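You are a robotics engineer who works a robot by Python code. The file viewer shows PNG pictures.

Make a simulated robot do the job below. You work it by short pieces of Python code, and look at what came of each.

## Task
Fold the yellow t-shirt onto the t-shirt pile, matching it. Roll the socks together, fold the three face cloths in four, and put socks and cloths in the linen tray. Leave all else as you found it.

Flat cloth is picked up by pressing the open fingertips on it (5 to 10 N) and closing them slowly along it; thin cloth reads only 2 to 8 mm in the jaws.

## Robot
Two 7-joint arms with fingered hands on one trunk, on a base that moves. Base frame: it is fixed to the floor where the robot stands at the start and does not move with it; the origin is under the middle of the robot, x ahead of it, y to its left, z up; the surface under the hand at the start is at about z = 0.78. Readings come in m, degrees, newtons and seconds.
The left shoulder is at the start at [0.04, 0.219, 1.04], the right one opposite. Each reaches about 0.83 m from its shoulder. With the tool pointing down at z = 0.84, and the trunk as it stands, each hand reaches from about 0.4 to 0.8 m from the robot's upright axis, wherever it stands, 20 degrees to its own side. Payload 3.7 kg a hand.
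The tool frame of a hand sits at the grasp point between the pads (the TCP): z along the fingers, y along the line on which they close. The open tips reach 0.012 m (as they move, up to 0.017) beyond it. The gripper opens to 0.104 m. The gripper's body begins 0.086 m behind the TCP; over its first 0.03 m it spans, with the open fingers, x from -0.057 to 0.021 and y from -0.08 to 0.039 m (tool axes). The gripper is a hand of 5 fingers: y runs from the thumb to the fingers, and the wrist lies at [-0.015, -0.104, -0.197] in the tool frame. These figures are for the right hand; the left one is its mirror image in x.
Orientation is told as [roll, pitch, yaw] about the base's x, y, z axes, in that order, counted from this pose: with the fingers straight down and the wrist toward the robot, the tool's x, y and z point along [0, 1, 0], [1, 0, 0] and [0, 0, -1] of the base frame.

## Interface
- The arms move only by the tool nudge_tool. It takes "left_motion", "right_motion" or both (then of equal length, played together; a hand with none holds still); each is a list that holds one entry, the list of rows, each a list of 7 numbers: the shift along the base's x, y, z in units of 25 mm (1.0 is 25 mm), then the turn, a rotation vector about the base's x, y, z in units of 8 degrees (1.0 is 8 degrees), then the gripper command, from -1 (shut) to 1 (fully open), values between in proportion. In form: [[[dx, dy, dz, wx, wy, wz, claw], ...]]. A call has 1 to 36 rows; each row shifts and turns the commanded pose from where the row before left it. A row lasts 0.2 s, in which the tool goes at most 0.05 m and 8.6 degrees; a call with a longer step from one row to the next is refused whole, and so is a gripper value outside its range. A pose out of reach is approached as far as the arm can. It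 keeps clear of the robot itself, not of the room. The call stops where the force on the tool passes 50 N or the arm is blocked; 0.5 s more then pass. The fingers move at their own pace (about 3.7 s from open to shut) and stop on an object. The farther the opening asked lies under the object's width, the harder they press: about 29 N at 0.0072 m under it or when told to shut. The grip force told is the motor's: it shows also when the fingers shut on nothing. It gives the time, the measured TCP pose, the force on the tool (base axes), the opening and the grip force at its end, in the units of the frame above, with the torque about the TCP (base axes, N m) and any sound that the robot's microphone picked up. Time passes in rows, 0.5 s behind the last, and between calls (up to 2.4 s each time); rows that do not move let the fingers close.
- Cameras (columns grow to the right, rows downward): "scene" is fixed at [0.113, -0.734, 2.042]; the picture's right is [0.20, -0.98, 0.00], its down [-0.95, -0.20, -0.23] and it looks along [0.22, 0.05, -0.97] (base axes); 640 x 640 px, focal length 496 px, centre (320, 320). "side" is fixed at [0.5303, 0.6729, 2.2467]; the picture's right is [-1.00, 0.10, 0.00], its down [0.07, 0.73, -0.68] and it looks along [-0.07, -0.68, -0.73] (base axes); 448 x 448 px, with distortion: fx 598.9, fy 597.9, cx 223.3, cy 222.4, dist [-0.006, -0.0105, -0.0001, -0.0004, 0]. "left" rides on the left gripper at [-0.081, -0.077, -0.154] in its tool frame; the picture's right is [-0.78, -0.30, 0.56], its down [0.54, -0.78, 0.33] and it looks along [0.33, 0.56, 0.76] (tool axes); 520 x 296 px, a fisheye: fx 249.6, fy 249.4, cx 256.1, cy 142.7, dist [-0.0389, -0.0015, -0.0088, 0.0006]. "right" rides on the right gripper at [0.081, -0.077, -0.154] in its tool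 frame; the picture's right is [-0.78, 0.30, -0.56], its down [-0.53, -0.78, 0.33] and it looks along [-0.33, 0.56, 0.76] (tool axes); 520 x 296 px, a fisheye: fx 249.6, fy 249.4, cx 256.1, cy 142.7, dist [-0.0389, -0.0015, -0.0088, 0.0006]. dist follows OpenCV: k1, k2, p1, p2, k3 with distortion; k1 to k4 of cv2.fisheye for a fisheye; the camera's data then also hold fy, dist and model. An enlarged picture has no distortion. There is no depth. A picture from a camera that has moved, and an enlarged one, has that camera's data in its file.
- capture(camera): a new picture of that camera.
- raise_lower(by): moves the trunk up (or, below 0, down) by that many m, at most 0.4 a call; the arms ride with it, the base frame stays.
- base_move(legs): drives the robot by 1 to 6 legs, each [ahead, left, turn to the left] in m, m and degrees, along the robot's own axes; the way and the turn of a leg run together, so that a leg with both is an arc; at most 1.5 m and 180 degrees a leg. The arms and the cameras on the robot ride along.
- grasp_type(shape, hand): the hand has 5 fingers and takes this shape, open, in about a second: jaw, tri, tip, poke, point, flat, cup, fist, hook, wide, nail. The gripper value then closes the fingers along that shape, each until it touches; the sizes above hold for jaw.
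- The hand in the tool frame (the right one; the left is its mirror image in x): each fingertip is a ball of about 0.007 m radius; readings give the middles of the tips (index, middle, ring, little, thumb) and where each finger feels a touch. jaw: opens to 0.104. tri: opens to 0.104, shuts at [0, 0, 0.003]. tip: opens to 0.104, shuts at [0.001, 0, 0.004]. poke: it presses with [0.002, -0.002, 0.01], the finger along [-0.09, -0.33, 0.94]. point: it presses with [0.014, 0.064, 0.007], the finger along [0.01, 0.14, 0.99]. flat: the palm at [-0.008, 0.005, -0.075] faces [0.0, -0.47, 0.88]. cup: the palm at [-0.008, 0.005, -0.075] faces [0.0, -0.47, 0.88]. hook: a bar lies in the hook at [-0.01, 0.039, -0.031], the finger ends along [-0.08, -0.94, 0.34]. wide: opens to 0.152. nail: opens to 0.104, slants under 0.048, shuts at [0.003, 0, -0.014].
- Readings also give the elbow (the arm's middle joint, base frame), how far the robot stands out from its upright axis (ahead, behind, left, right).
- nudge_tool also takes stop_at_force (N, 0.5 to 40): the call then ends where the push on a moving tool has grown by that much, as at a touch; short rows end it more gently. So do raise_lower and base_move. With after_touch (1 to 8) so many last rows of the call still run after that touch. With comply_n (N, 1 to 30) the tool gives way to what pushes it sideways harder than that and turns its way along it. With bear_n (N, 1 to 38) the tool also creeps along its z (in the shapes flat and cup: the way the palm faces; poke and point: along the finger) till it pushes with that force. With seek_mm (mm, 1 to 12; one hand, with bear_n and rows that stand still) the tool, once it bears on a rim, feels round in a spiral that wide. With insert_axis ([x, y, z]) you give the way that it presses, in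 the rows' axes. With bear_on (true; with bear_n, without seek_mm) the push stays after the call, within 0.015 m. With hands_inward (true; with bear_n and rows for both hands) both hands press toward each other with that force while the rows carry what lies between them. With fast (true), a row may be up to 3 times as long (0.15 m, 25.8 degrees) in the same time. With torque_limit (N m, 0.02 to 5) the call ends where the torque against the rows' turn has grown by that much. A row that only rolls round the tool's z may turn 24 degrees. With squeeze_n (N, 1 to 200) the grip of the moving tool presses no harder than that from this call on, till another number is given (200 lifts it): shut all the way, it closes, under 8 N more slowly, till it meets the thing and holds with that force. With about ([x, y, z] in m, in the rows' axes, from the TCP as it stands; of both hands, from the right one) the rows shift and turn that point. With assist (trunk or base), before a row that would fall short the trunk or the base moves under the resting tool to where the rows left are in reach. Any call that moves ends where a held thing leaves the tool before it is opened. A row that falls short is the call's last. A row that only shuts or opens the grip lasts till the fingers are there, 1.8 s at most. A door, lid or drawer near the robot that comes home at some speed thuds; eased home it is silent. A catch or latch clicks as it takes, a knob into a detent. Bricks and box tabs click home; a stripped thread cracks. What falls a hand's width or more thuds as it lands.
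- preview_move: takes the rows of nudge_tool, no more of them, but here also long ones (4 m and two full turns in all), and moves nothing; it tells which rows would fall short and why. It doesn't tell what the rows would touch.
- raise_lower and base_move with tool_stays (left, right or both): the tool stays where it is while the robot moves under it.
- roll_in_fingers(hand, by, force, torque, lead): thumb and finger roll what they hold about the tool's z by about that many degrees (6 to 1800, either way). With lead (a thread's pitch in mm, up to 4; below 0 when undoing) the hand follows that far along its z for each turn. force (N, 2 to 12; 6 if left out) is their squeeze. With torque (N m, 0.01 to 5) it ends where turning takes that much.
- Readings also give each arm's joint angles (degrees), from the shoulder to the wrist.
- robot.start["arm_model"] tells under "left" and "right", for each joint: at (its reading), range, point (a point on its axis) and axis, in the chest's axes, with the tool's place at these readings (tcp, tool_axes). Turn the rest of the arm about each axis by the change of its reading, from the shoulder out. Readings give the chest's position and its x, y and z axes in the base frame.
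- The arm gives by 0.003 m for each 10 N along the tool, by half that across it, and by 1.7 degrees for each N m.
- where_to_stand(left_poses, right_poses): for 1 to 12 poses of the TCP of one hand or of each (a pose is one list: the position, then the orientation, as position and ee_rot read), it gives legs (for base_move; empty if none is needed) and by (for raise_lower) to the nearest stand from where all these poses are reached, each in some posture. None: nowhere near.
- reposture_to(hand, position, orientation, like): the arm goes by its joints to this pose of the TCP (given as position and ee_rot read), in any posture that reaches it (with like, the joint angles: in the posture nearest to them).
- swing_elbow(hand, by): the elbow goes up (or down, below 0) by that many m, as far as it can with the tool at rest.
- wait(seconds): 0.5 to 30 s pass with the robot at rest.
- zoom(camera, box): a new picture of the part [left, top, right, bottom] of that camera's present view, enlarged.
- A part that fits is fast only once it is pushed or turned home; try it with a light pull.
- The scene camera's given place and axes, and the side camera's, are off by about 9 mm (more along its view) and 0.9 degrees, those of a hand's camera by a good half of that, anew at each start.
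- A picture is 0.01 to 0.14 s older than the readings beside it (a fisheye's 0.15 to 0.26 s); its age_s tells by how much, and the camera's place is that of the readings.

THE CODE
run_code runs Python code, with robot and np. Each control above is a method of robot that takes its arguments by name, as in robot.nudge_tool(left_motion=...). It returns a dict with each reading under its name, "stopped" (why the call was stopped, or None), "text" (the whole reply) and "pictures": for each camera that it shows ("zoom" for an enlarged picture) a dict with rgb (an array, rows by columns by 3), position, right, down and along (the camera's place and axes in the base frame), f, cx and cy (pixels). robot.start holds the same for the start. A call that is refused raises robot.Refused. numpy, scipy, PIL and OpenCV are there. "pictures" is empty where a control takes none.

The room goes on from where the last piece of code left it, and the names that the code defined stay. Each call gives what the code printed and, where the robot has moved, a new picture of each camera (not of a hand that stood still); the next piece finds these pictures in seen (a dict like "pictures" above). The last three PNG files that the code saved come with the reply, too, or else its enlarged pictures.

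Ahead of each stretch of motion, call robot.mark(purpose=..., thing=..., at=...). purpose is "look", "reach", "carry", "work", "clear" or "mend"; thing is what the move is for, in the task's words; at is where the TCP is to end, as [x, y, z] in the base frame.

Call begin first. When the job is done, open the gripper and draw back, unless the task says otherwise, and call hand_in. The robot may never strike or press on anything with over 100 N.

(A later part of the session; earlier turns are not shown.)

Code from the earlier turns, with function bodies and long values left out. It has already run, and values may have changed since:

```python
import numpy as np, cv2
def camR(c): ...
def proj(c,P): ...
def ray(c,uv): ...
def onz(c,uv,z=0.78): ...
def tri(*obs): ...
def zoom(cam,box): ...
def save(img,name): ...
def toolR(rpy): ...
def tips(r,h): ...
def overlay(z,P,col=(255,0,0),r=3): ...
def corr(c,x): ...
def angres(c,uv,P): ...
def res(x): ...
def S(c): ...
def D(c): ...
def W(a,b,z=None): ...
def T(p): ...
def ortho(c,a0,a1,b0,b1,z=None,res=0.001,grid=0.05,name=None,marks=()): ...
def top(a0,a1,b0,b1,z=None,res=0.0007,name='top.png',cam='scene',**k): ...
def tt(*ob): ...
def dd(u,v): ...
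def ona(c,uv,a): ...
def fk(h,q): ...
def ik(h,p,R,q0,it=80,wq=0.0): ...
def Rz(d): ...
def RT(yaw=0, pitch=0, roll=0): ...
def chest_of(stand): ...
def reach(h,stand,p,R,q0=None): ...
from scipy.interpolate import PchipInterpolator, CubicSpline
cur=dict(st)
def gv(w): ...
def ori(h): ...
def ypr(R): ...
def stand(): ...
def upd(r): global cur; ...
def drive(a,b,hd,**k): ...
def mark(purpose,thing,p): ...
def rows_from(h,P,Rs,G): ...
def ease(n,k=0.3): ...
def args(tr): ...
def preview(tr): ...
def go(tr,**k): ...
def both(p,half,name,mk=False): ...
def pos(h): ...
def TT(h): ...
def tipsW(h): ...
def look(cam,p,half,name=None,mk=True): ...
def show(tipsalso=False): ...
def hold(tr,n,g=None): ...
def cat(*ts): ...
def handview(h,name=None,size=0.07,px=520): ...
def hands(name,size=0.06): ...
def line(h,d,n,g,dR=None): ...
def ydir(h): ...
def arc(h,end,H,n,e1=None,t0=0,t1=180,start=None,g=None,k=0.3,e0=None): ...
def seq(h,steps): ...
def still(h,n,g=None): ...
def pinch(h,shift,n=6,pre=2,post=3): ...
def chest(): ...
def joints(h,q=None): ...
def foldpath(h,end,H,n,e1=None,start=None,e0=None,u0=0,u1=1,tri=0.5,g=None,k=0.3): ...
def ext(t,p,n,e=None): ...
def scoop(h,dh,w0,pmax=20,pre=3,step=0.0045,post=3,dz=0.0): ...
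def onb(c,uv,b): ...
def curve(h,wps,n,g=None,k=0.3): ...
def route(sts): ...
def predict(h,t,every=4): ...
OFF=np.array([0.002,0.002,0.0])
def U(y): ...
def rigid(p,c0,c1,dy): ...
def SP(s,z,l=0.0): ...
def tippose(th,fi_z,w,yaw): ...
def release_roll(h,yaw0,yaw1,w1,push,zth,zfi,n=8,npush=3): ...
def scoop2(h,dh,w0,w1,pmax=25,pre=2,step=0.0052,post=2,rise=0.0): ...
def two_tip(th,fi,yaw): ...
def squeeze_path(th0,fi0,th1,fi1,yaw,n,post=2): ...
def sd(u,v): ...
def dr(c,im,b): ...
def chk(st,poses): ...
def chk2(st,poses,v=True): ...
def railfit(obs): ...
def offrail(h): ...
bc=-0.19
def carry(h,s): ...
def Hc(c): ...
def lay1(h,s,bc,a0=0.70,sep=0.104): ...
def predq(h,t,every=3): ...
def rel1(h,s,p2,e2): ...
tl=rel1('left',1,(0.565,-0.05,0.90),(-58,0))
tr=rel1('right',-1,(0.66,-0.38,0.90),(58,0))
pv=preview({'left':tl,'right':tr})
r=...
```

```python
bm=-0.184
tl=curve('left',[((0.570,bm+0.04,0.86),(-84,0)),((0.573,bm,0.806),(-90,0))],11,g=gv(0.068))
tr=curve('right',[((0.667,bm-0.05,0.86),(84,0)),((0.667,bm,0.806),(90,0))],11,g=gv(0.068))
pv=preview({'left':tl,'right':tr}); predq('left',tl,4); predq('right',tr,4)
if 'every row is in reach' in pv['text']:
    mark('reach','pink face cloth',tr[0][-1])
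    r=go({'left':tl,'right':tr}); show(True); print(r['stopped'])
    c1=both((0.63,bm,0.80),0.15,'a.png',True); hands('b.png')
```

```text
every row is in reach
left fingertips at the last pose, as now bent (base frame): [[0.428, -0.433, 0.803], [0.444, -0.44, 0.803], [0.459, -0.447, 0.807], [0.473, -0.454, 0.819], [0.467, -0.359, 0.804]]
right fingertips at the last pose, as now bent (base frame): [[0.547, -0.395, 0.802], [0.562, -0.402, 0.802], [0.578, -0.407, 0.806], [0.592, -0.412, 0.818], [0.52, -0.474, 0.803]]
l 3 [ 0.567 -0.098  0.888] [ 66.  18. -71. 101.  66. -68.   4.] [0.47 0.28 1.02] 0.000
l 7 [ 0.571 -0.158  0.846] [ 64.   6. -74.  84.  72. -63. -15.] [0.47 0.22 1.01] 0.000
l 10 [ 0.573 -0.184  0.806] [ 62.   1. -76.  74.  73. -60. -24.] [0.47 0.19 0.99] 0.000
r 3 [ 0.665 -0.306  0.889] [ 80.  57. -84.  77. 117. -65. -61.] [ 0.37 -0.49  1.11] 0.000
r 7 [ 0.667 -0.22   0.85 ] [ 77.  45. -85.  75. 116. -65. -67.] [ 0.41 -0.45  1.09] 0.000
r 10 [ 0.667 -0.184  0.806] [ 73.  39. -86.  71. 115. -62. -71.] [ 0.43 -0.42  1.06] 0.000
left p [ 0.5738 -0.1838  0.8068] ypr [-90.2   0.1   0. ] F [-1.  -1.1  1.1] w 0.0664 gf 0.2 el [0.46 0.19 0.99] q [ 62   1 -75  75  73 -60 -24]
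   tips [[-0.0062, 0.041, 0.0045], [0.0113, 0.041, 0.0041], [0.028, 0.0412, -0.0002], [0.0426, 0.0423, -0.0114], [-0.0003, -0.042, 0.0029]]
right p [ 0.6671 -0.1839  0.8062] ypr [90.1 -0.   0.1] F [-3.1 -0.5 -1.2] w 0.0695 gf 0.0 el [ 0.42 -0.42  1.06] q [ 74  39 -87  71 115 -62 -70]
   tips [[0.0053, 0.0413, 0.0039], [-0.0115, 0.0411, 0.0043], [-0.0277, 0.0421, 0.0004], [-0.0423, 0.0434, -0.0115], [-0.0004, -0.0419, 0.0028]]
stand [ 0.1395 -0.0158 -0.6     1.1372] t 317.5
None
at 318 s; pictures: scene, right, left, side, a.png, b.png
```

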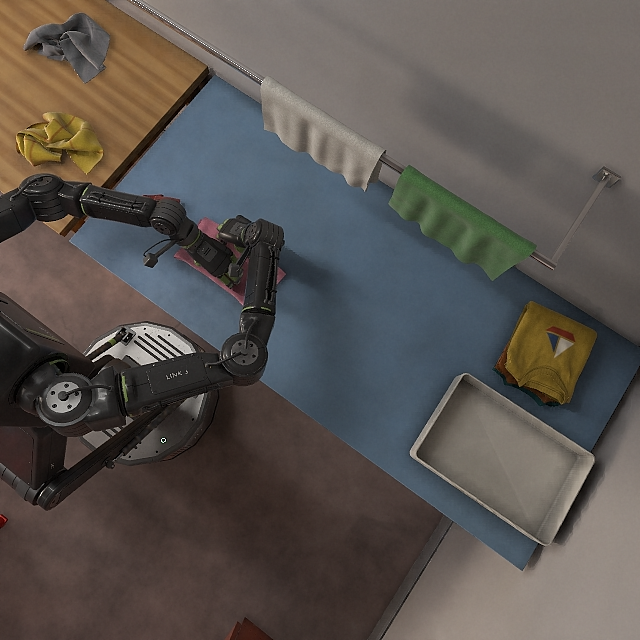

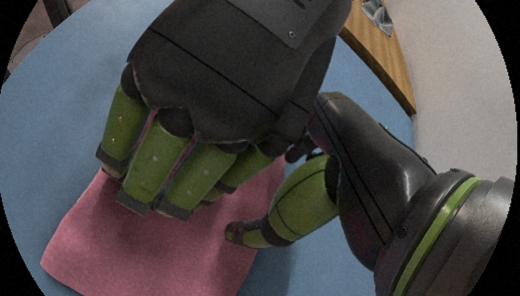

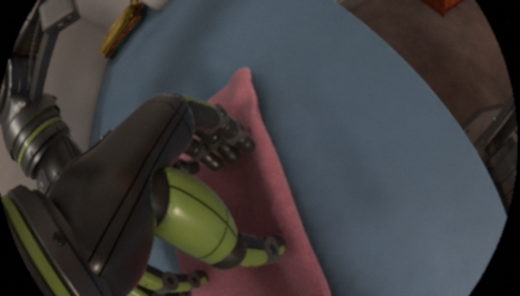

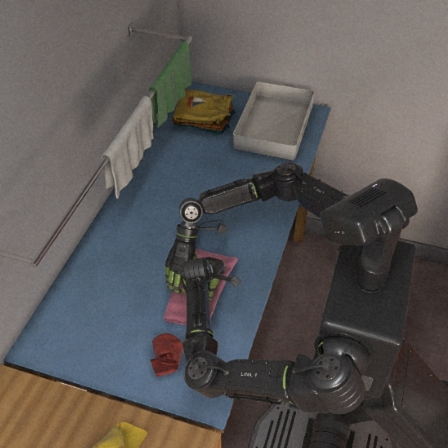

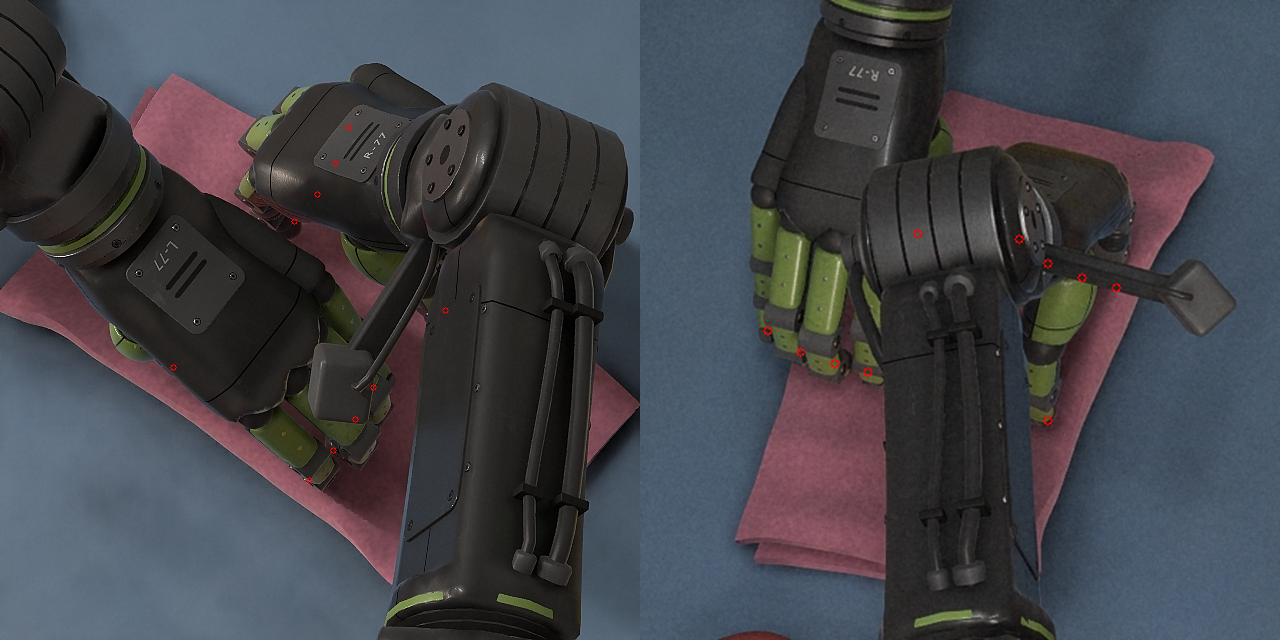

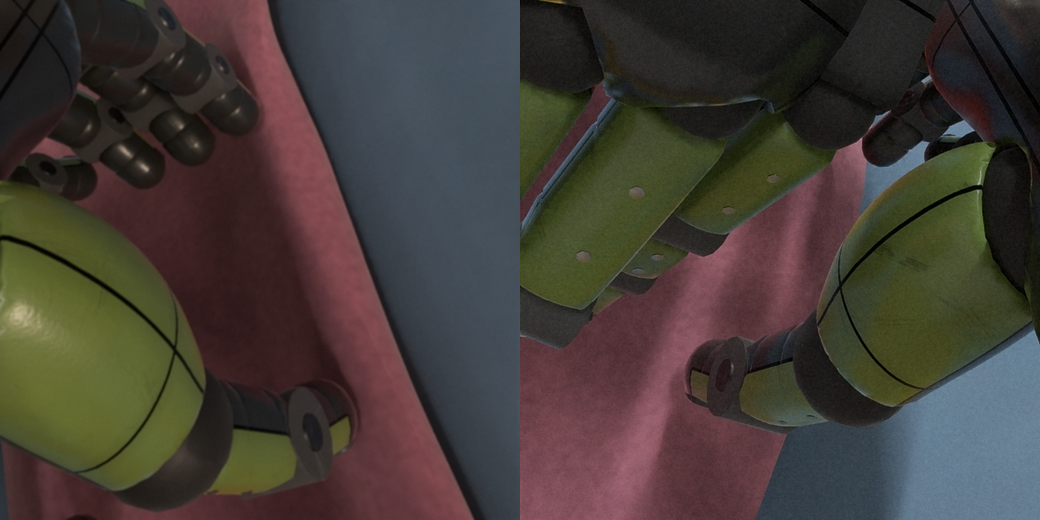

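```python
mark('work','pink face cloth',(0.667,bm,0.83))
r=go({'left':still('left',8),'right':still('right',8)},bear_n=7); show(False)
r=go({'left':pinch('left',0,13,1,3),'right':pinch('right',0,13,1,3)},bear_n=7); show(True)
r=go({h:curve(h,[((pos(h)[0],bm,0.83),None)],4) for h in('left','right')}); show(False)
c1=both((0.63,bm,0.80),0.15,'a.png',False); hands('b.png',0.12)
```

```text
left p [ 0.5736 -0.1845  0.7973] ypr [-90.2   0.2   0.1] F [-0.2 -0.8  4.3] w 0.066 gf 0.0 el [0.46 0.19 0.99] q [ 61   1 -75  74  73 -60 -26]
right p [ 0.6675 -0.1838  0.7967] ypr [90.1  0.4 -0.1] F [-4.4 -1.1  6.2] w 0.0653 gf 0.1 el [ 0.42 -0.42  1.06] q [ 72  39 -86  70 115 -62 -72]
stand [ 0.1395 -0.0158 -0.6     1.1373] t 319.4
left p [ 0.5741 -0.185   0.7967] ypr [-90.4   0.1   0.2] F [ 0.8 -2.1  6.9] w 0.0004 gf 29.2 el [0.46 0.18 0.99] q [ 61   1 -75  73  73 -60 -26]
   tips [[-0.0063, 0.0, 0.0026], [0.0111, -0.0011, 0.0045], [0.0279, 0.0012, 0.001], [0.0443, 0.0392, -0.0112], [0.001, -0.022, 0.0028]]
right p [ 0.667  -0.1831  0.7966] ypr [90. -0.  0.] F [-5.5  0.3  6.4] w 0.0013 gf 29.0 el [ 0.42 -0.42  1.06] q [ 72  39 -86  70 115 -62 -71]
   tips [[0.0062, 0.0007, 0.0029], [-0.0093, 0.0001, 0.0036], [-0.0271, 0.0001, 0.0004], [-0.042, 0.0413, -0.0122], [0.0019, -0.0205, 0.0025]]
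stand [ 0.1395 -0.0158 -0.6     1.1373] t 326.4
left p [ 0.574  -0.183   0.8259] ypr [-90.3   0.2   0.1] F [ 1.  -2.8  0.9] w 0.0002 gf 29.3 el [0.47 0.19 1.  ] q [ 63   2 -74  77  74 -62 -23]
right p [ 0.6663 -0.1845  0.8255] ypr [90.1  0.1  0.1] F [-5.1  1.3 -1.4] w 0.0009 gf 29.3 el [ 0.42 -0.43  1.07] q [ 74  40 -85  73 115 -64 -68]
stand [ 0.1395 -0.0158 -0.6     1.1371] t 327.5
at 328 s; pictures: scene, right, left, side, a.png, b.png
```

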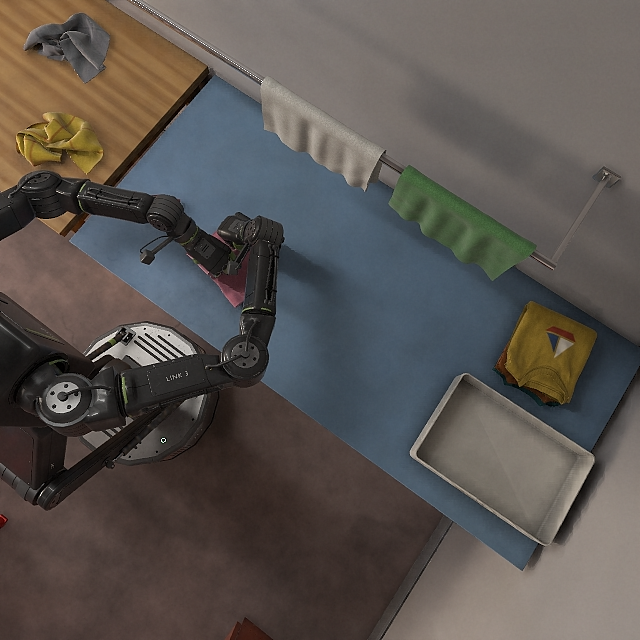

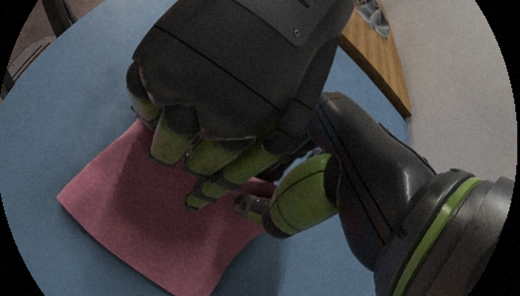

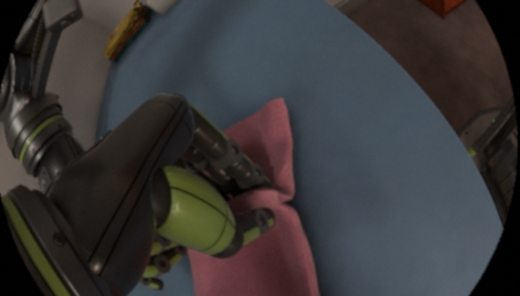

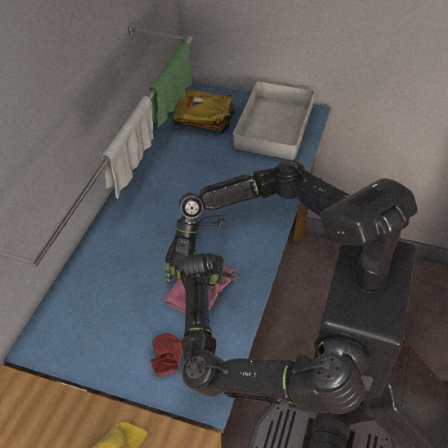

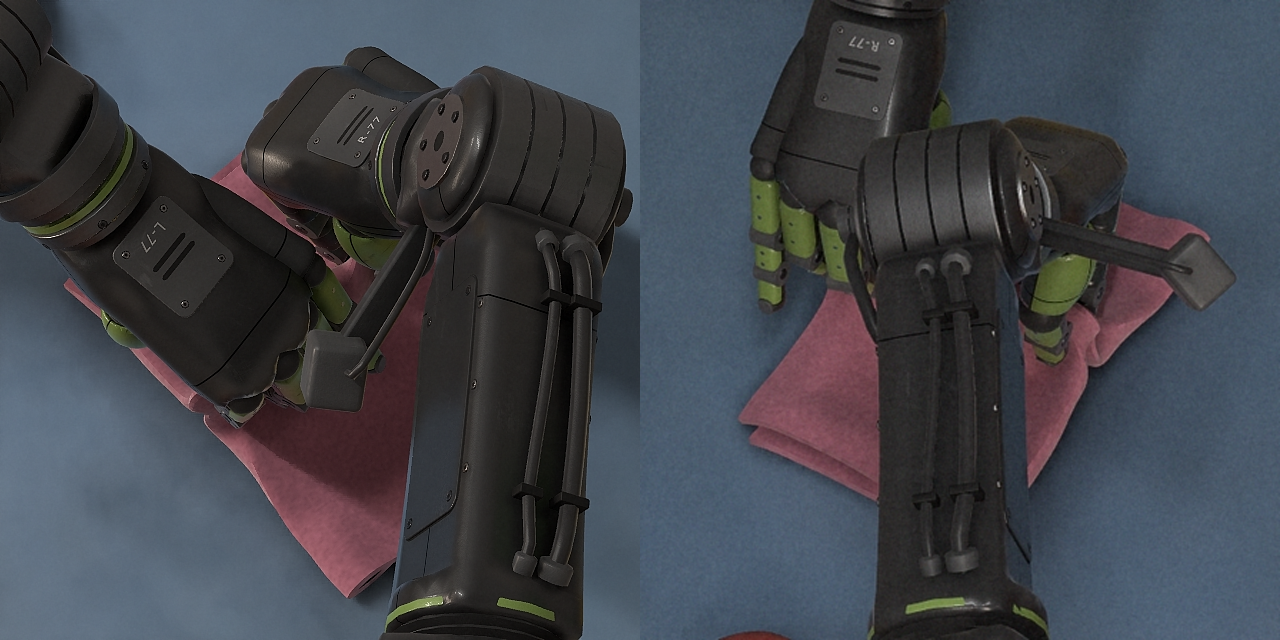

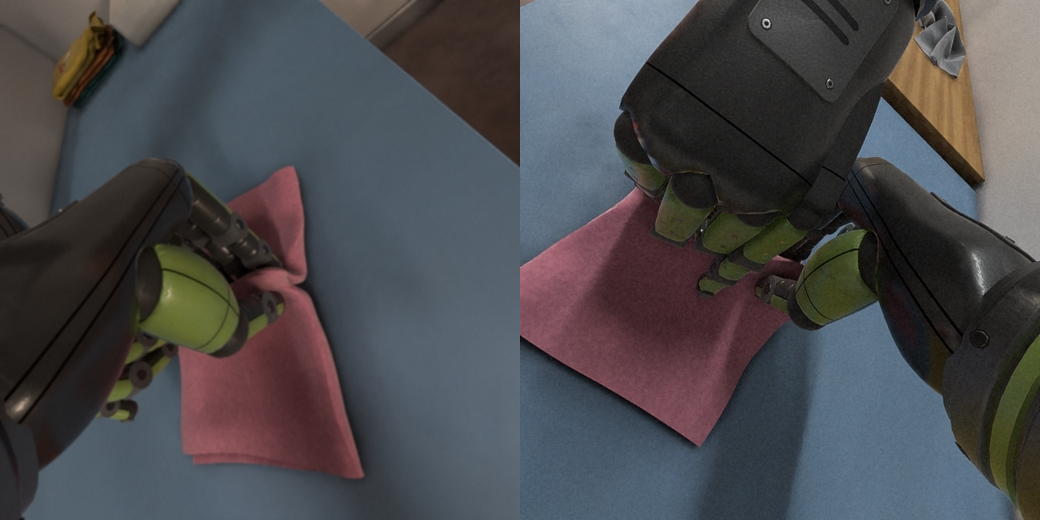

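```python
def pc(h):
    t=TT(h); return (t[4]+t[:2].mean(0))/2
print(pc('left'),pc('right'),pos('left'),pos('right'))
dl=pc('left')[1]-pos('left')[1]; dr_=pc('right')[1]-pos('right')[1]; print(dl,dr_)
tl=curve('left',[((0.574,bm-dl,0.86),None),((0.573,bm-dl,0.955),None)],10)
tr=curve('right',[((0.667,bm-dr_,0.86),None),((0.668,bm-dr_,0.955),None)],10)
pv=preview({'left':tl,'right':tr})
if 'every row is in reach' in pv['text']:
    mark('work','pink face cloth',tr[0][-1])
    r=go({'left':tl,'right':tr}); show(True)
    c1=both((0.62,bm,0.88),0.15,'a.png',False); hands('b.png',0.12)
```

```text
[ 0.5758 -0.1718  0.8227] [ 0.6661 -0.1946  0.8226] [ 0.574  -0.183   0.8259] [ 0.6663 -0.1845  0.8255]
0.011254774322635858 -0.010045266305033468
every row is in reach
left fingertips at the last pose, as now bent (base frame): [[0.439, -0.405, 0.952], [0.455, -0.411, 0.951], [0.47, -0.42, 0.954], [0.469, -0.462, 0.967], [0.454, -0.389, 0.952]]
right fingertips at the last pose, as now bent (base frame): [[0.536, -0.424, 0.952], [0.55, -0.43, 0.951], [0.566, -0.437, 0.955], [0.597, -0.406, 0.967], [0.532, -0.444, 0.953]]
left p [ 0.5726 -0.1955  0.9551] ypr [-90.2  -0.    0.1] F [ 0.5 -1.4  0.7] w 0.0002 gf 28.9 el [0.49 0.17 1.06] q [ 75  -2 -66  79  79 -74 -15]
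   tips [[-0.0063, 0.0, 0.0026], [0.0111, -0.0011, 0.0045], [0.0283, 0.0002, 0.0013], [0.0424, 0.0403, -0.0116], [0.0011, -0.0199, 0.0031]]
right p [ 0.6685 -0.1745  0.9554] ypr [90.3  0.3  0.2] F [-4.4 -0.1 -1.5] w 0.0009 gf 28.8 el [ 0.43 -0.43  1.13] q [ 88  41 -82  77 118 -74 -58]
   tips [[0.0062, 0.0007, 0.0029], [-0.009, 0.001, 0.0043], [-0.0271, 0.0001, 0.0004], [-0.042, 0.0413, -0.0122], [0.0019, -0.0205, 0.0025]]
stand [ 0.1395 -0.0158 -0.6     1.1359] t 329.9
at 331 s; pictures: scene, right, left, side, a.png, b.png
```

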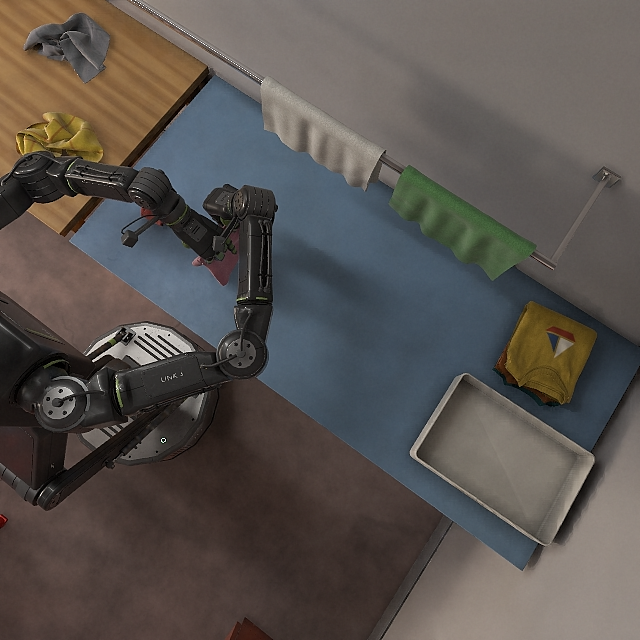

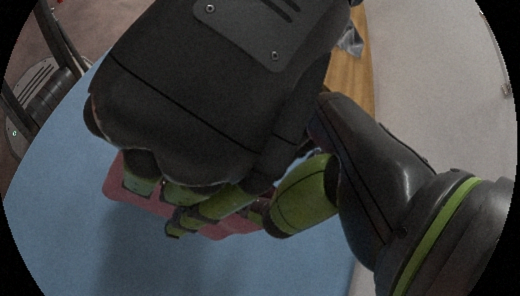

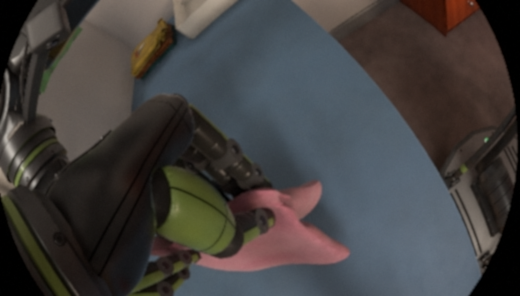

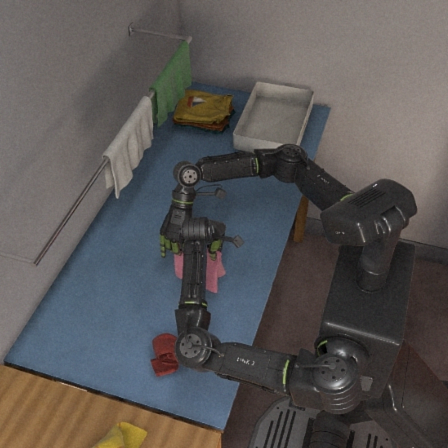

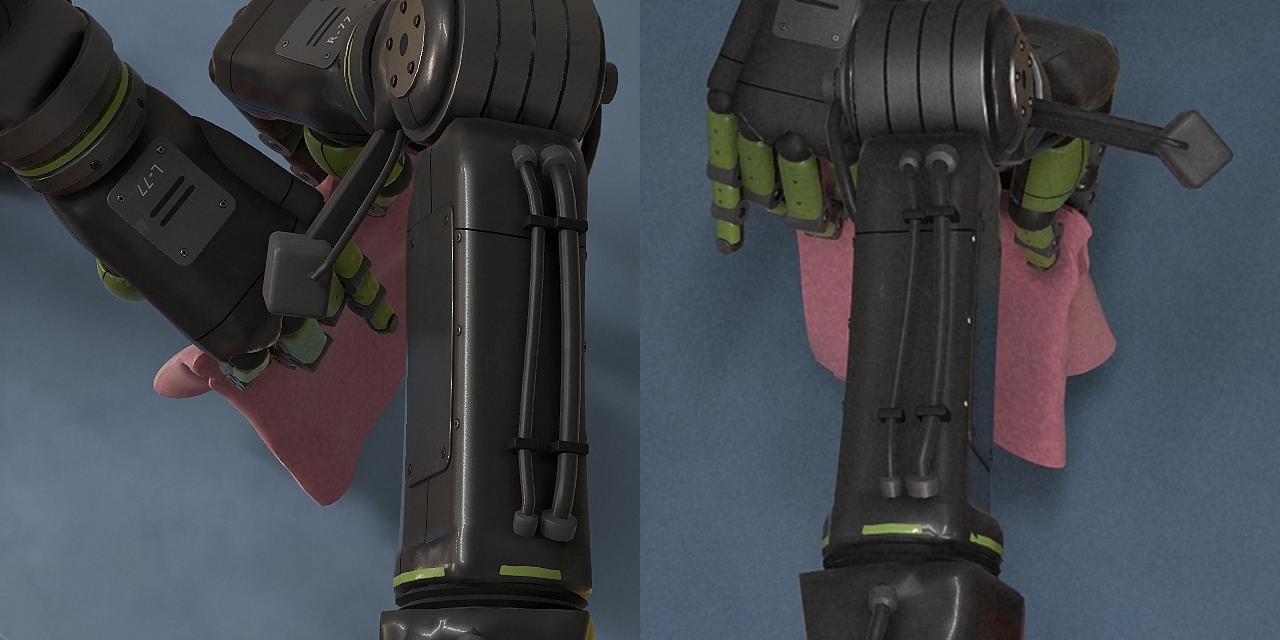

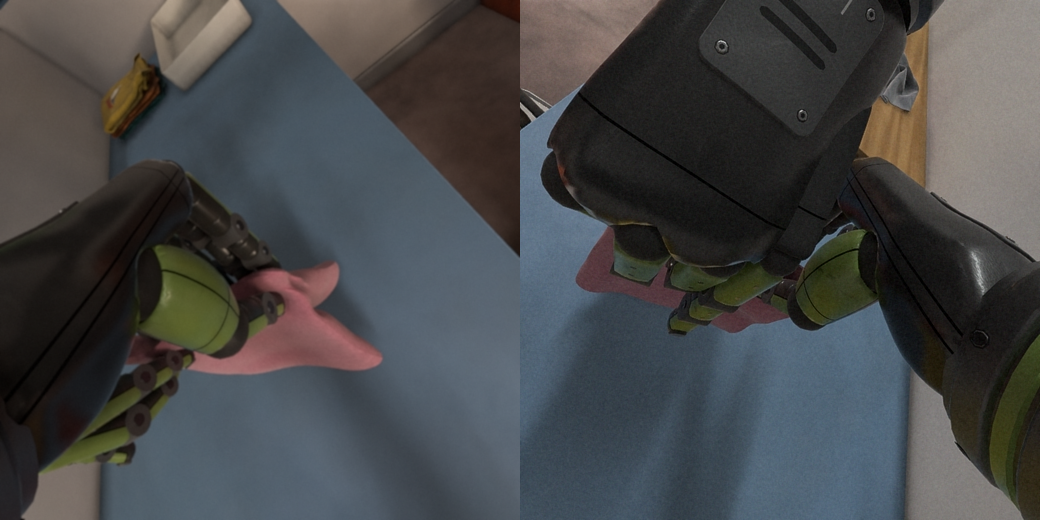

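```python
def setpair():
    global POFF,PSEP
    POFF={h:ori(h).T@(pc(h)-pos(h)) for h in('left','right')}; PSEP=np.linalg.norm(pc('right')-pc('left')); print(POFF,PSEP)
def pairstate():
    l,r_=pc('left'),pc('right'); d=r_-l
    return np.r_[(l+r_)/2,(ypr(ori('left'))[1]-ypr(ori('right'))[1])/2,np.degrees(np.arctan2(d[1],d[0]))]
def pairpose(s,sep=None):
    a,b,z,tilt,rot=s; sep=PSEP if sep is None else sep; out={}
    for h,k in(('left',-1),('right',1)):
        R=RT(90*k+rot,-k*tilt); out[h]=(np.array([a,b,z])+k*sep/2*U(rot)-R@POFF[h],R)
    return out
def pairpath(wps,n,k=0.3,g=-1.0):
    X=np.array([pairstate()]+[np.array(w,float) for w in wps]); d=np.hypot(np.linalg.norm(np.diff(X[:,:3],axis=0),axis=1),0.003*np.linalg.norm(np.diff(X[:,3:],axis=0),axis=1))
    L_=np.r_[0,np.cumsum(np.maximum(d,1e-4))]; Xs=PchipInterpolator(L_/L_[-1],X)(ease(n,k)); ps=[pairpose(x) for x in Xs]
    return {h:(np.array([p[h][0] for p in ps]),[p[h][1] for p in ps],[g]*n) for h in('left','right')}
setpair(); s0=pairstate(); print(s0)
tr=pairpath([(s0[0],s0[1],1.005,15,4)],5)
pv=preview(tr); predq('left',tr['left'],5); predq('right',tr['right'],5)
if 'every row is in reach' in pv['text']:
    mark('carry','pink face cloth',(0.655,-0.95,1.005))
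    r=go(tr); show(False)
    r=upd(robot.base_move(legs=route([(0.19,-0.655,-14)]))); show(False); print(r['stopped']); print(pairstate())
    c1=both((0.61,-0.97,0.90),0.2,'a.png',True); hands('b.png',0.12)
```

```text
{'left': array([ 0.0018, -0.0102,  0.0033]), 'right': array([ 0.0003, -0.0098,  0.0031])} 0.09394395663688569
[ 0.6213 -0.1848  0.952  -0.15    0.6113]
every row is in reach
left fingertips at the last pose, as now bent (base frame): [[0.439, -0.408, 1.008], [0.455, -0.413, 1.007], [0.471, -0.419, 1.01], [0.474, -0.457, 1.033], [0.452, -0.392, 1.003]]
right fingertips at the last pose, as now bent (base frame): [[0.536, -0.422, 1.002], [0.551, -0.427, 1.001], [0.568, -0.432, 1.005], [0.597, -0.398, 1.006], [0.534, -0.442, 1.008]]
l 4 [ 0.573 -0.197  1.011] [ 72.   4. -60.  88.  78. -66. -11.] [0.49 0.21 1.05] 0.000
r 4 [ 0.668 -0.171  1.005] [ 98.  33. -87.  74. 112. -86. -53.] [ 0.45 -0.39  1.18] 0.000
left p [ 0.5739 -0.1965  1.0106] ypr [-86.   14.7   0.2] F [ 0.4 -1.4  0.9] w 0.0 gf 29.1 el [0.49 0.21 1.05] q [ 73   4 -60  89  78 -66 -10]
right p [ 0.6678 -0.1717  1.0048] ypr [ 94. -15.  -0.] F [-4.7 -0.5 -1. ] w 0.0007 gf 29.4 el [ 0.45 -0.4   1.18] q [ 97  33 -86  74 111 -86 -52]
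stand [ 0.1395 -0.0158 -0.6     1.1372] t 332.6
left p [ 0.573  -0.9244  1.0103] ypr [-99.1  14.6   0.2] F [ 1.  -2.1  1. ] w 0.0 gf 29.3 el [ 0.58 -0.51  1.05] q [ 72   5 -60  89  78 -66 -10]
right p [ 0.6698 -0.9215  1.0046] ypr [ 80.8 -15.2  -0.1] F [-5.   0.5 -1.2] w 0.0004 gf 29.1 el [ 0.41 -1.09  1.18] q [ 98  33 -86  75 111 -86 -52]
stand [  0.1933  -0.6467 -13.7      1.137 ] t 336.3
None
[ 0.622  -0.9241  1.0044 14.9    -9.6704]
at 337 s; pictures: scene, right, left, side, a.png, b.png
```

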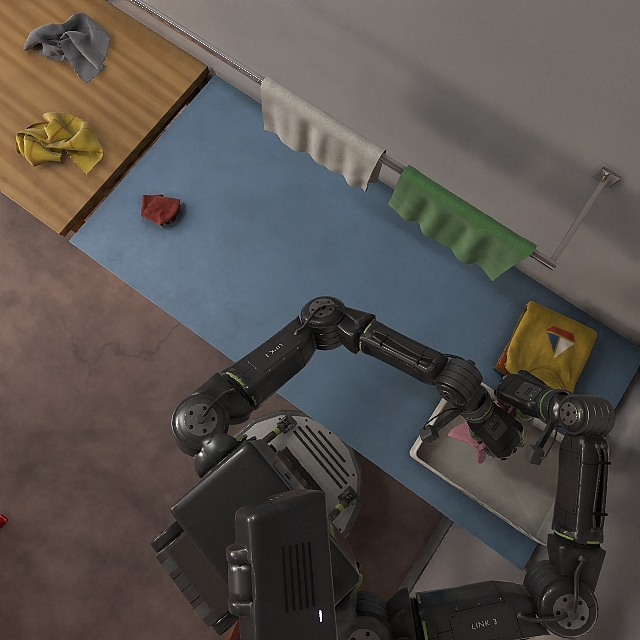

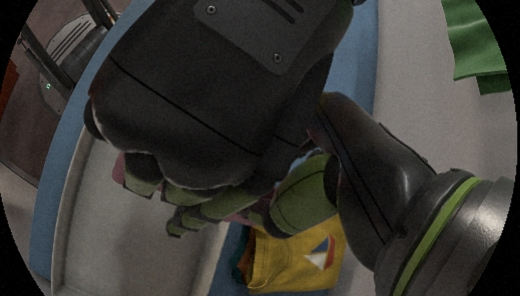

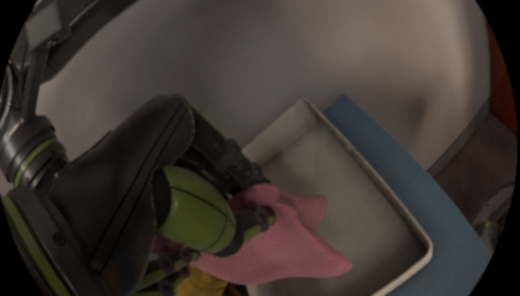

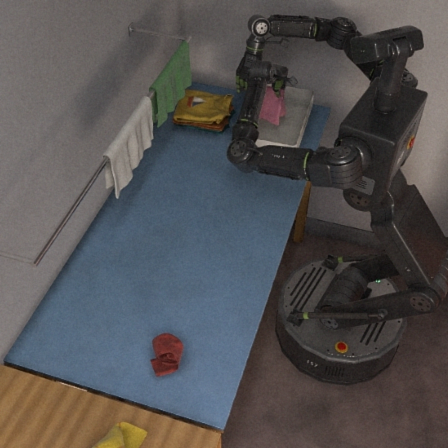

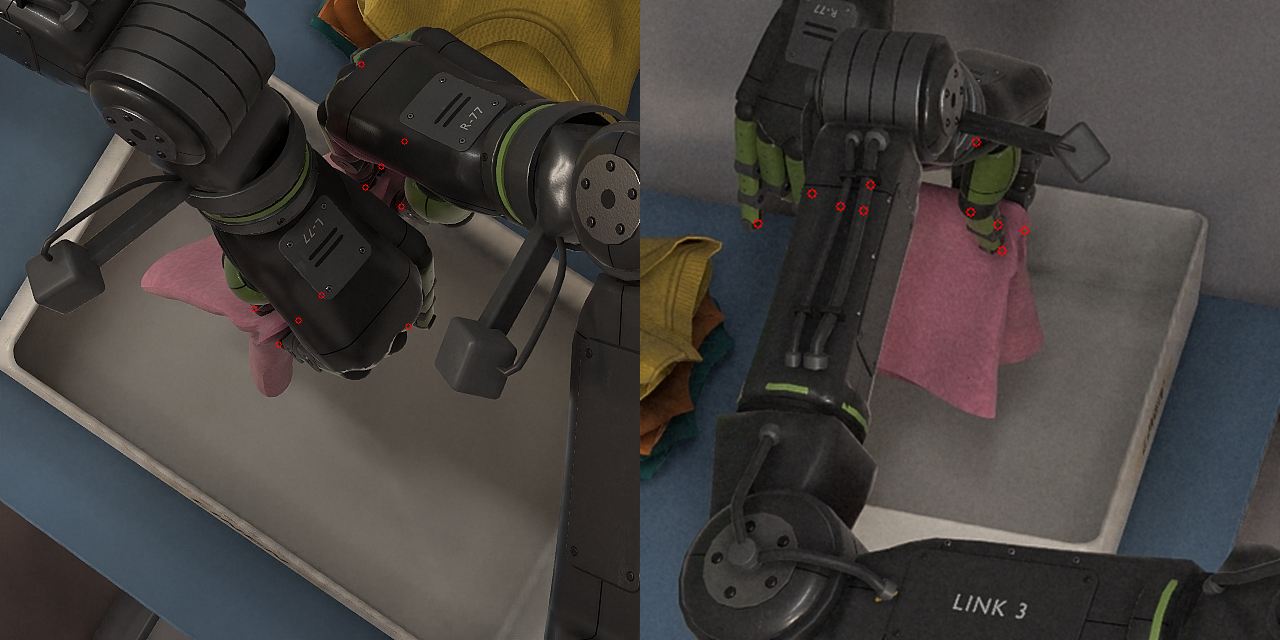

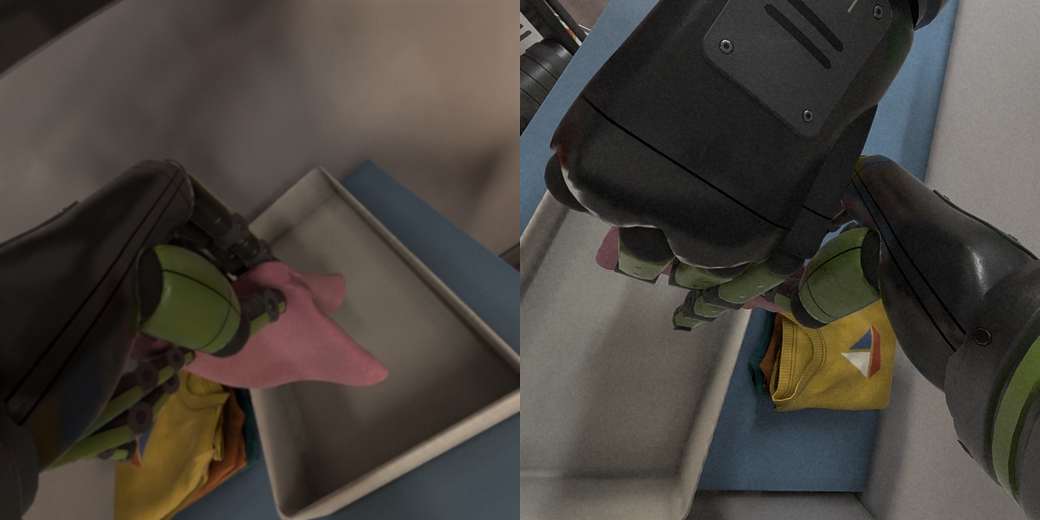

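```python
def fitoff(obs):
    from scipy.optimize import least_squares
    f=lambda d:np.concatenate([(proj(c,W(*(p+d)))[0]-np.array(uv))*np.linalg.norm(W(*p)-c['position'])/c['f'] for c,p,uv in obs]+[0.3*d[2:]])
    s=least_squares(f,np.zeros(3)); return s.x,s.fun
cA=both((0.60,-0.93,1.0),0.09,'a.png',True)
print('L corner',tt((c1[0],(141,287)),(c1[1],sd(995,417))),'R corner',tt((c1[0],(272,396)),(c1[1],sd(1042,350))))
print(fitoff([(c1[1],TT('left')[4],sd(990,243)),(c1[1],TT('right')[3],sd(750,217)),(c1[0],TT('left')[3],(424,319))]))
```

```text
L corner (array([ 0.5645, -0.8726,  0.909 ]), [0.0003, 0.0003]) R corner (array([ 0.5591, -0.9712,  0.889 ]), [0.0002, 0.0002])
(array([ 0.0074, -0.0055, -0.0011]), array([ 0.0008,  0.0002, -0.0012, -0.0004, -0.0002,  0.0004, -0.0003]))
at 339 s; pictures: a.png
```

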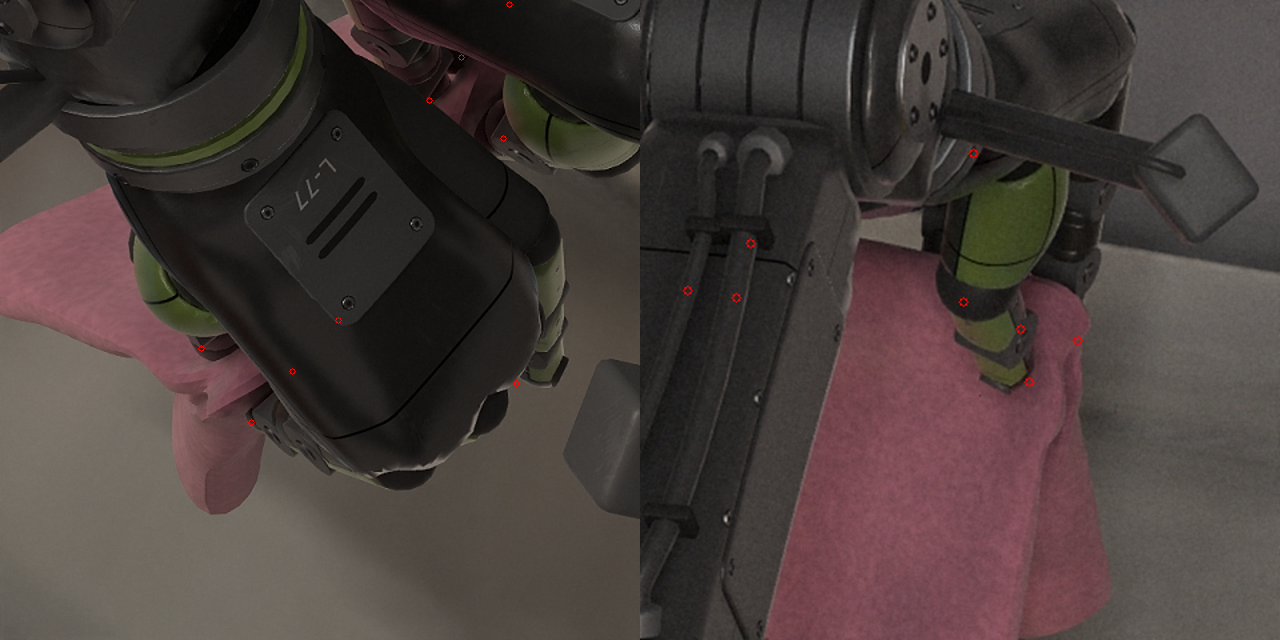

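```python
OFF=OFF+np.array([0.0074,-0.0055,-0.001]); print(OFF,pairstate(),stand())
ac=0.597
pre=[(0.61,-0.83,1.0,8,-3),(ac,-0.765,0.975,0,1.5),(ac,-0.765,0.935,0,1.5)]
layw=lambda dz:[(ac,-0.83,0.905,0,1.5),(ac,-0.88,0.877+dz*.2,0,1.5),(ac,-0.925,0.842+dz*.6,-2,1.5),(ac,-0.955,0.816+dz,-6,1.5),(ac,-0.982,0.808+dz,-10,1.5)]
tr=pairpath(pre+layw(0),32)
pv=preview(tr); predq('left',tr['left'],4); predq('right',tr['right'],4)
```

```text
[ 0.0094 -0.0035 -0.001 ] [ 0.6294 -0.9296  1.0034 14.9    -9.6704] [  0.1933  -0.6467 -13.7      1.137 ]
every row is in reach
left fingertips at the last pose, as now bent (base frame): [[0.096, -1.12, 0.807], [0.112, -1.125, 0.806], [0.127, -1.132, 0.81], [0.126, -1.176, 0.816], [0.108, -1.104, 0.812]]
right fingertips at the last pose, as now bent (base frame): [[0.192, -1.137, 0.811], [0.207, -1.141, 0.81], [0.223, -1.149, 0.814], [0.252, -1.12, 0.833], [0.19, -1.157, 0.807]]
l 3 [ 0.574 -0.904  1.009] [ 72.   8. -60.  95.  78. -67.  -6.] [ 0.6  -0.5   1.05] 0.000
l 7 [ 0.563 -0.849  1.006] [ 72.  16. -60. 107.  76. -72.   3.] [ 0.6  -0.46  1.05] 0.000
l 11 [ 0.55  -0.781  0.986] [ 72.  24. -61. 118.  76. -79.  12.] [ 0.6  -0.41  1.06] 0.000
l 15 [ 0.549 -0.784  0.929] [ 66.  25. -66. 118.  69. -75.  11.] [ 0.59 -0.41  1.02] 0.000
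l 19 [ 0.549 -0.861  0.898] [ 66.  12. -71. 104.  62. -72.  11.] [ 0.59 -0.48  1.01] 0.000
l 23 [ 0.549 -0.922  0.857] [ 64.   1. -75.  89.  59. -67.   8.] [ 0.57 -0.53  1.  ] 0.000
l 27 [ 0.549 -0.968  0.818] [ 64. -10. -78.  71.  59. -65.   2.] [ 0.55 -0.59  1.01] 0.000
l 31 [ 0.549 -0.994  0.809] [ 66. -19. -79.  57.  61. -66.  -2.] [ 0.53 -0.63  1.02] 0.000
r 3 [ 0.672 -0.898  1.004] [ 97.  32. -85.  77. 112. -84. -50.] [ 0.42 -1.09  1.17] 0.000
r 7 [ 0.66  -0.836  1.002] [ 95.  29. -84.  82. 113. -80. -46.] [ 0.44 -1.08  1.16] 0.000
r 11 [ 0.645 -0.759  0.986] [ 91.  25. -82.  86. 115. -72. -46.] [ 0.45 -1.06  1.14] 0.000
r 15 [ 0.644 -0.761  0.928] [ 85.  26. -84.  87. 112. -68. -49.] [ 0.45 -1.06  1.11] 0.000
r 19 [ 0.644 -0.838  0.898] [ 81.  34. -84.  85. 114. -70. -60.] [ 0.41 -1.1   1.09] 0.000
r 23 [ 0.644 -0.9    0.857] [ 76.  39. -83.  79. 116. -72. -73.] [ 0.39 -1.12  1.08] 0.000
r 27 [ 0.644 -0.946  0.819] [ 70.  41. -81.  69. 121. -75. -87.] [ 0.38 -1.12  1.05] 0.000
r 31 [ 0.644 -0.972  0.813] [ 69.  41. -79.  61. 125. -79. -94.] [ 0.37 -1.12  1.05] 0.000
at 339 s; pictures: scene, side
```

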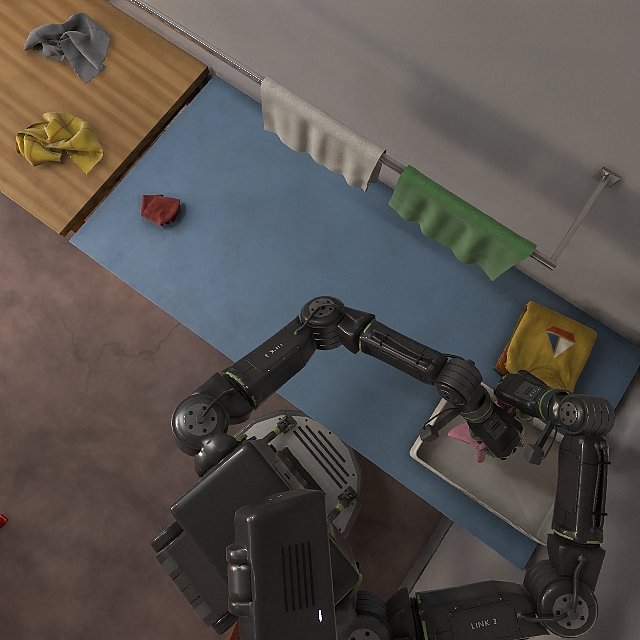

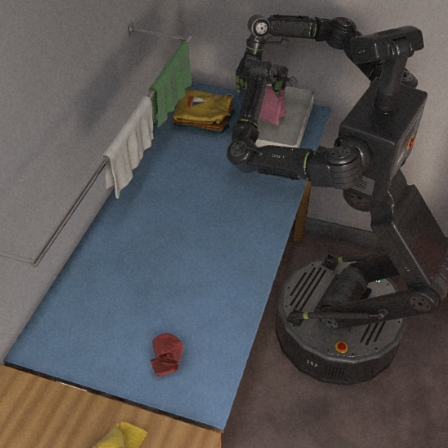

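```python
tr=pairpath(pre+[(ac,-0.83,0.905,0,1.5),(ac,-0.885,0.875,0,1.5)],20)
mark('carry','pink face cloth',(0.644,-0.972,0.81))
r=go(tr); show(False); print(r['stopped'],pairstate())
c1=both((0.60,-0.87,0.85),0.14,'a.png',True); hands('b.png',0.12)
```

```text
left p [ 0.5479 -0.8949  0.8787] ypr [-88.6  -0.1   0.1] F [-0.3 -0.7  0.9] w 0.0 gf 29.2 el [ 0.57 -0.5   1.01] q [ 65   6 -73  97  60 -69   9]
right p [ 0.6436 -0.8722  0.8785] ypr [91.4 -0.2 -0.3] F [-4.2  0.4 -1.3] w 0.0007 gf 29.0 el [ 0.39 -1.11  1.09] q [ 79  38 -83  83 114 -71 -66]
stand [  0.1934  -0.6461 -13.7      1.1369] t 344.0
None [ 0.5969 -0.8836  0.8754  0.05    2.1898]
at 344 s; pictures: scene, right, left, side, a.png, b.png
```

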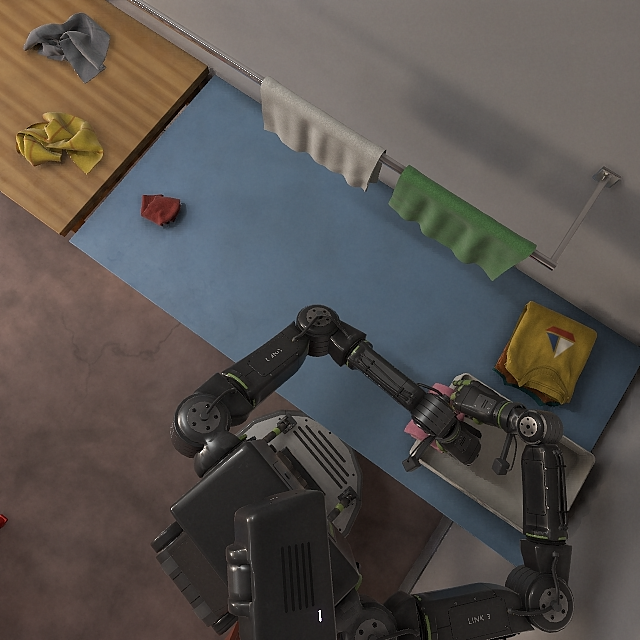

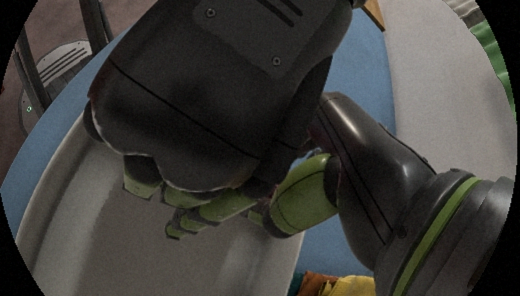

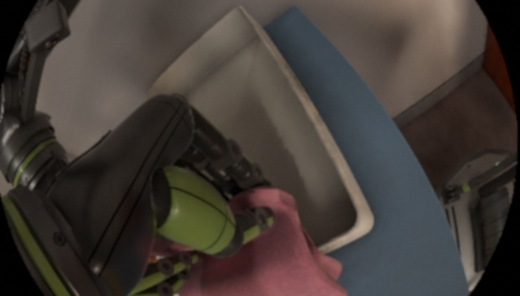

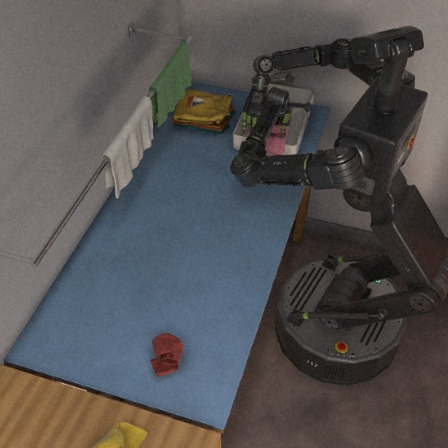

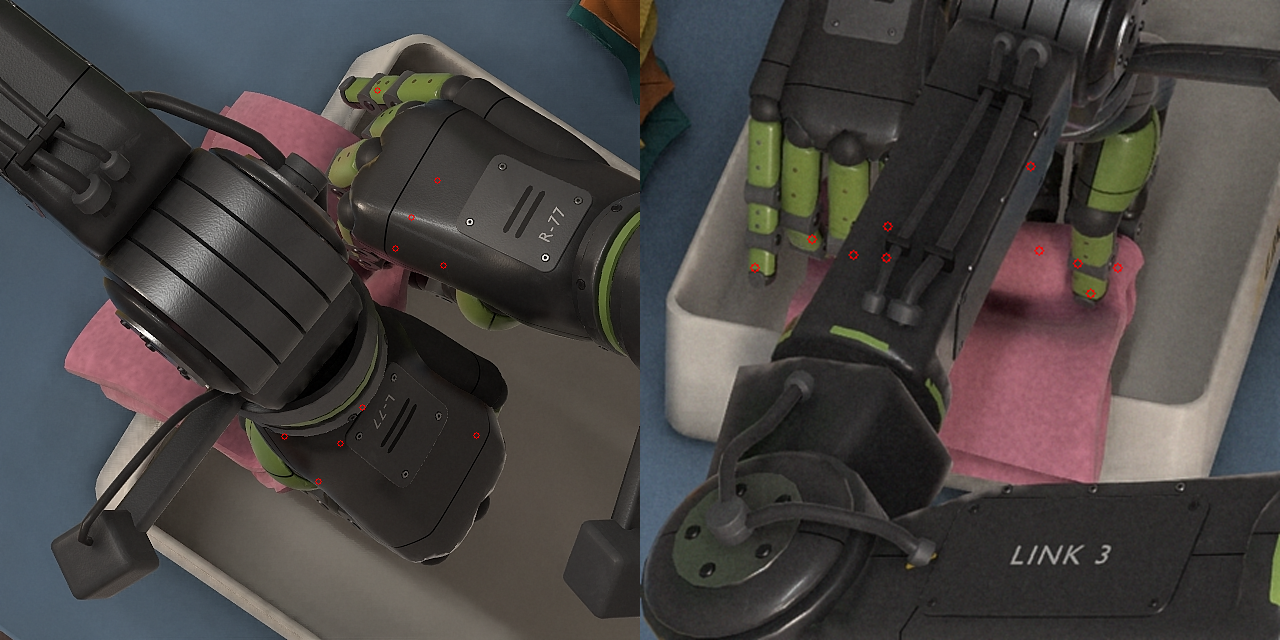

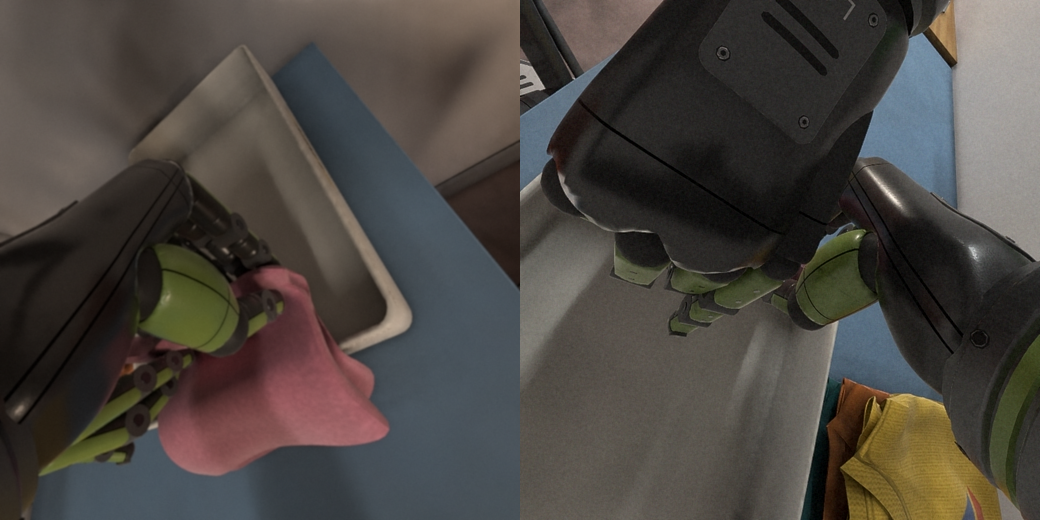

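```python
tr=pairpath([(ac,-0.925,0.843,0,1.5),(ac,-0.955,0.819,0,1.5),(ac,-0.982,0.811,0,1.5)],11)
r=go(tr,stop_at_force=10); show(False); print(r['stopped'],pairstate())
c1=both((0.60,-0.92,0.81),0.14,'a.png',False); hands('b.png',0.12)
```

```text
left p [ 0.5488 -0.9936  0.8143] ypr [-88.1   0.1  -0.3] F [2.2 0.3 0.7] w 0.0 gf 28.6 el [ 0.54 -0.59  1.03] q [ 69 -11 -87  69  65 -52   6]
right p [ 0.6442 -0.9708  0.8139] ypr [91.5  0.2  0. ] F [-2.1  0.4  0.9] w 0.0009 gf 28.7 el [ 0.37 -1.12  1.06] q [ 72  42 -82  69 116 -76 -86]
stand [  0.1922  -0.6488 -13.7      1.1368] t 349.4
None [ 0.5976 -0.9823  0.8109 -0.05    2.2458]
at 349 s; pictures: scene, right, left, side, a.png, b.png
```

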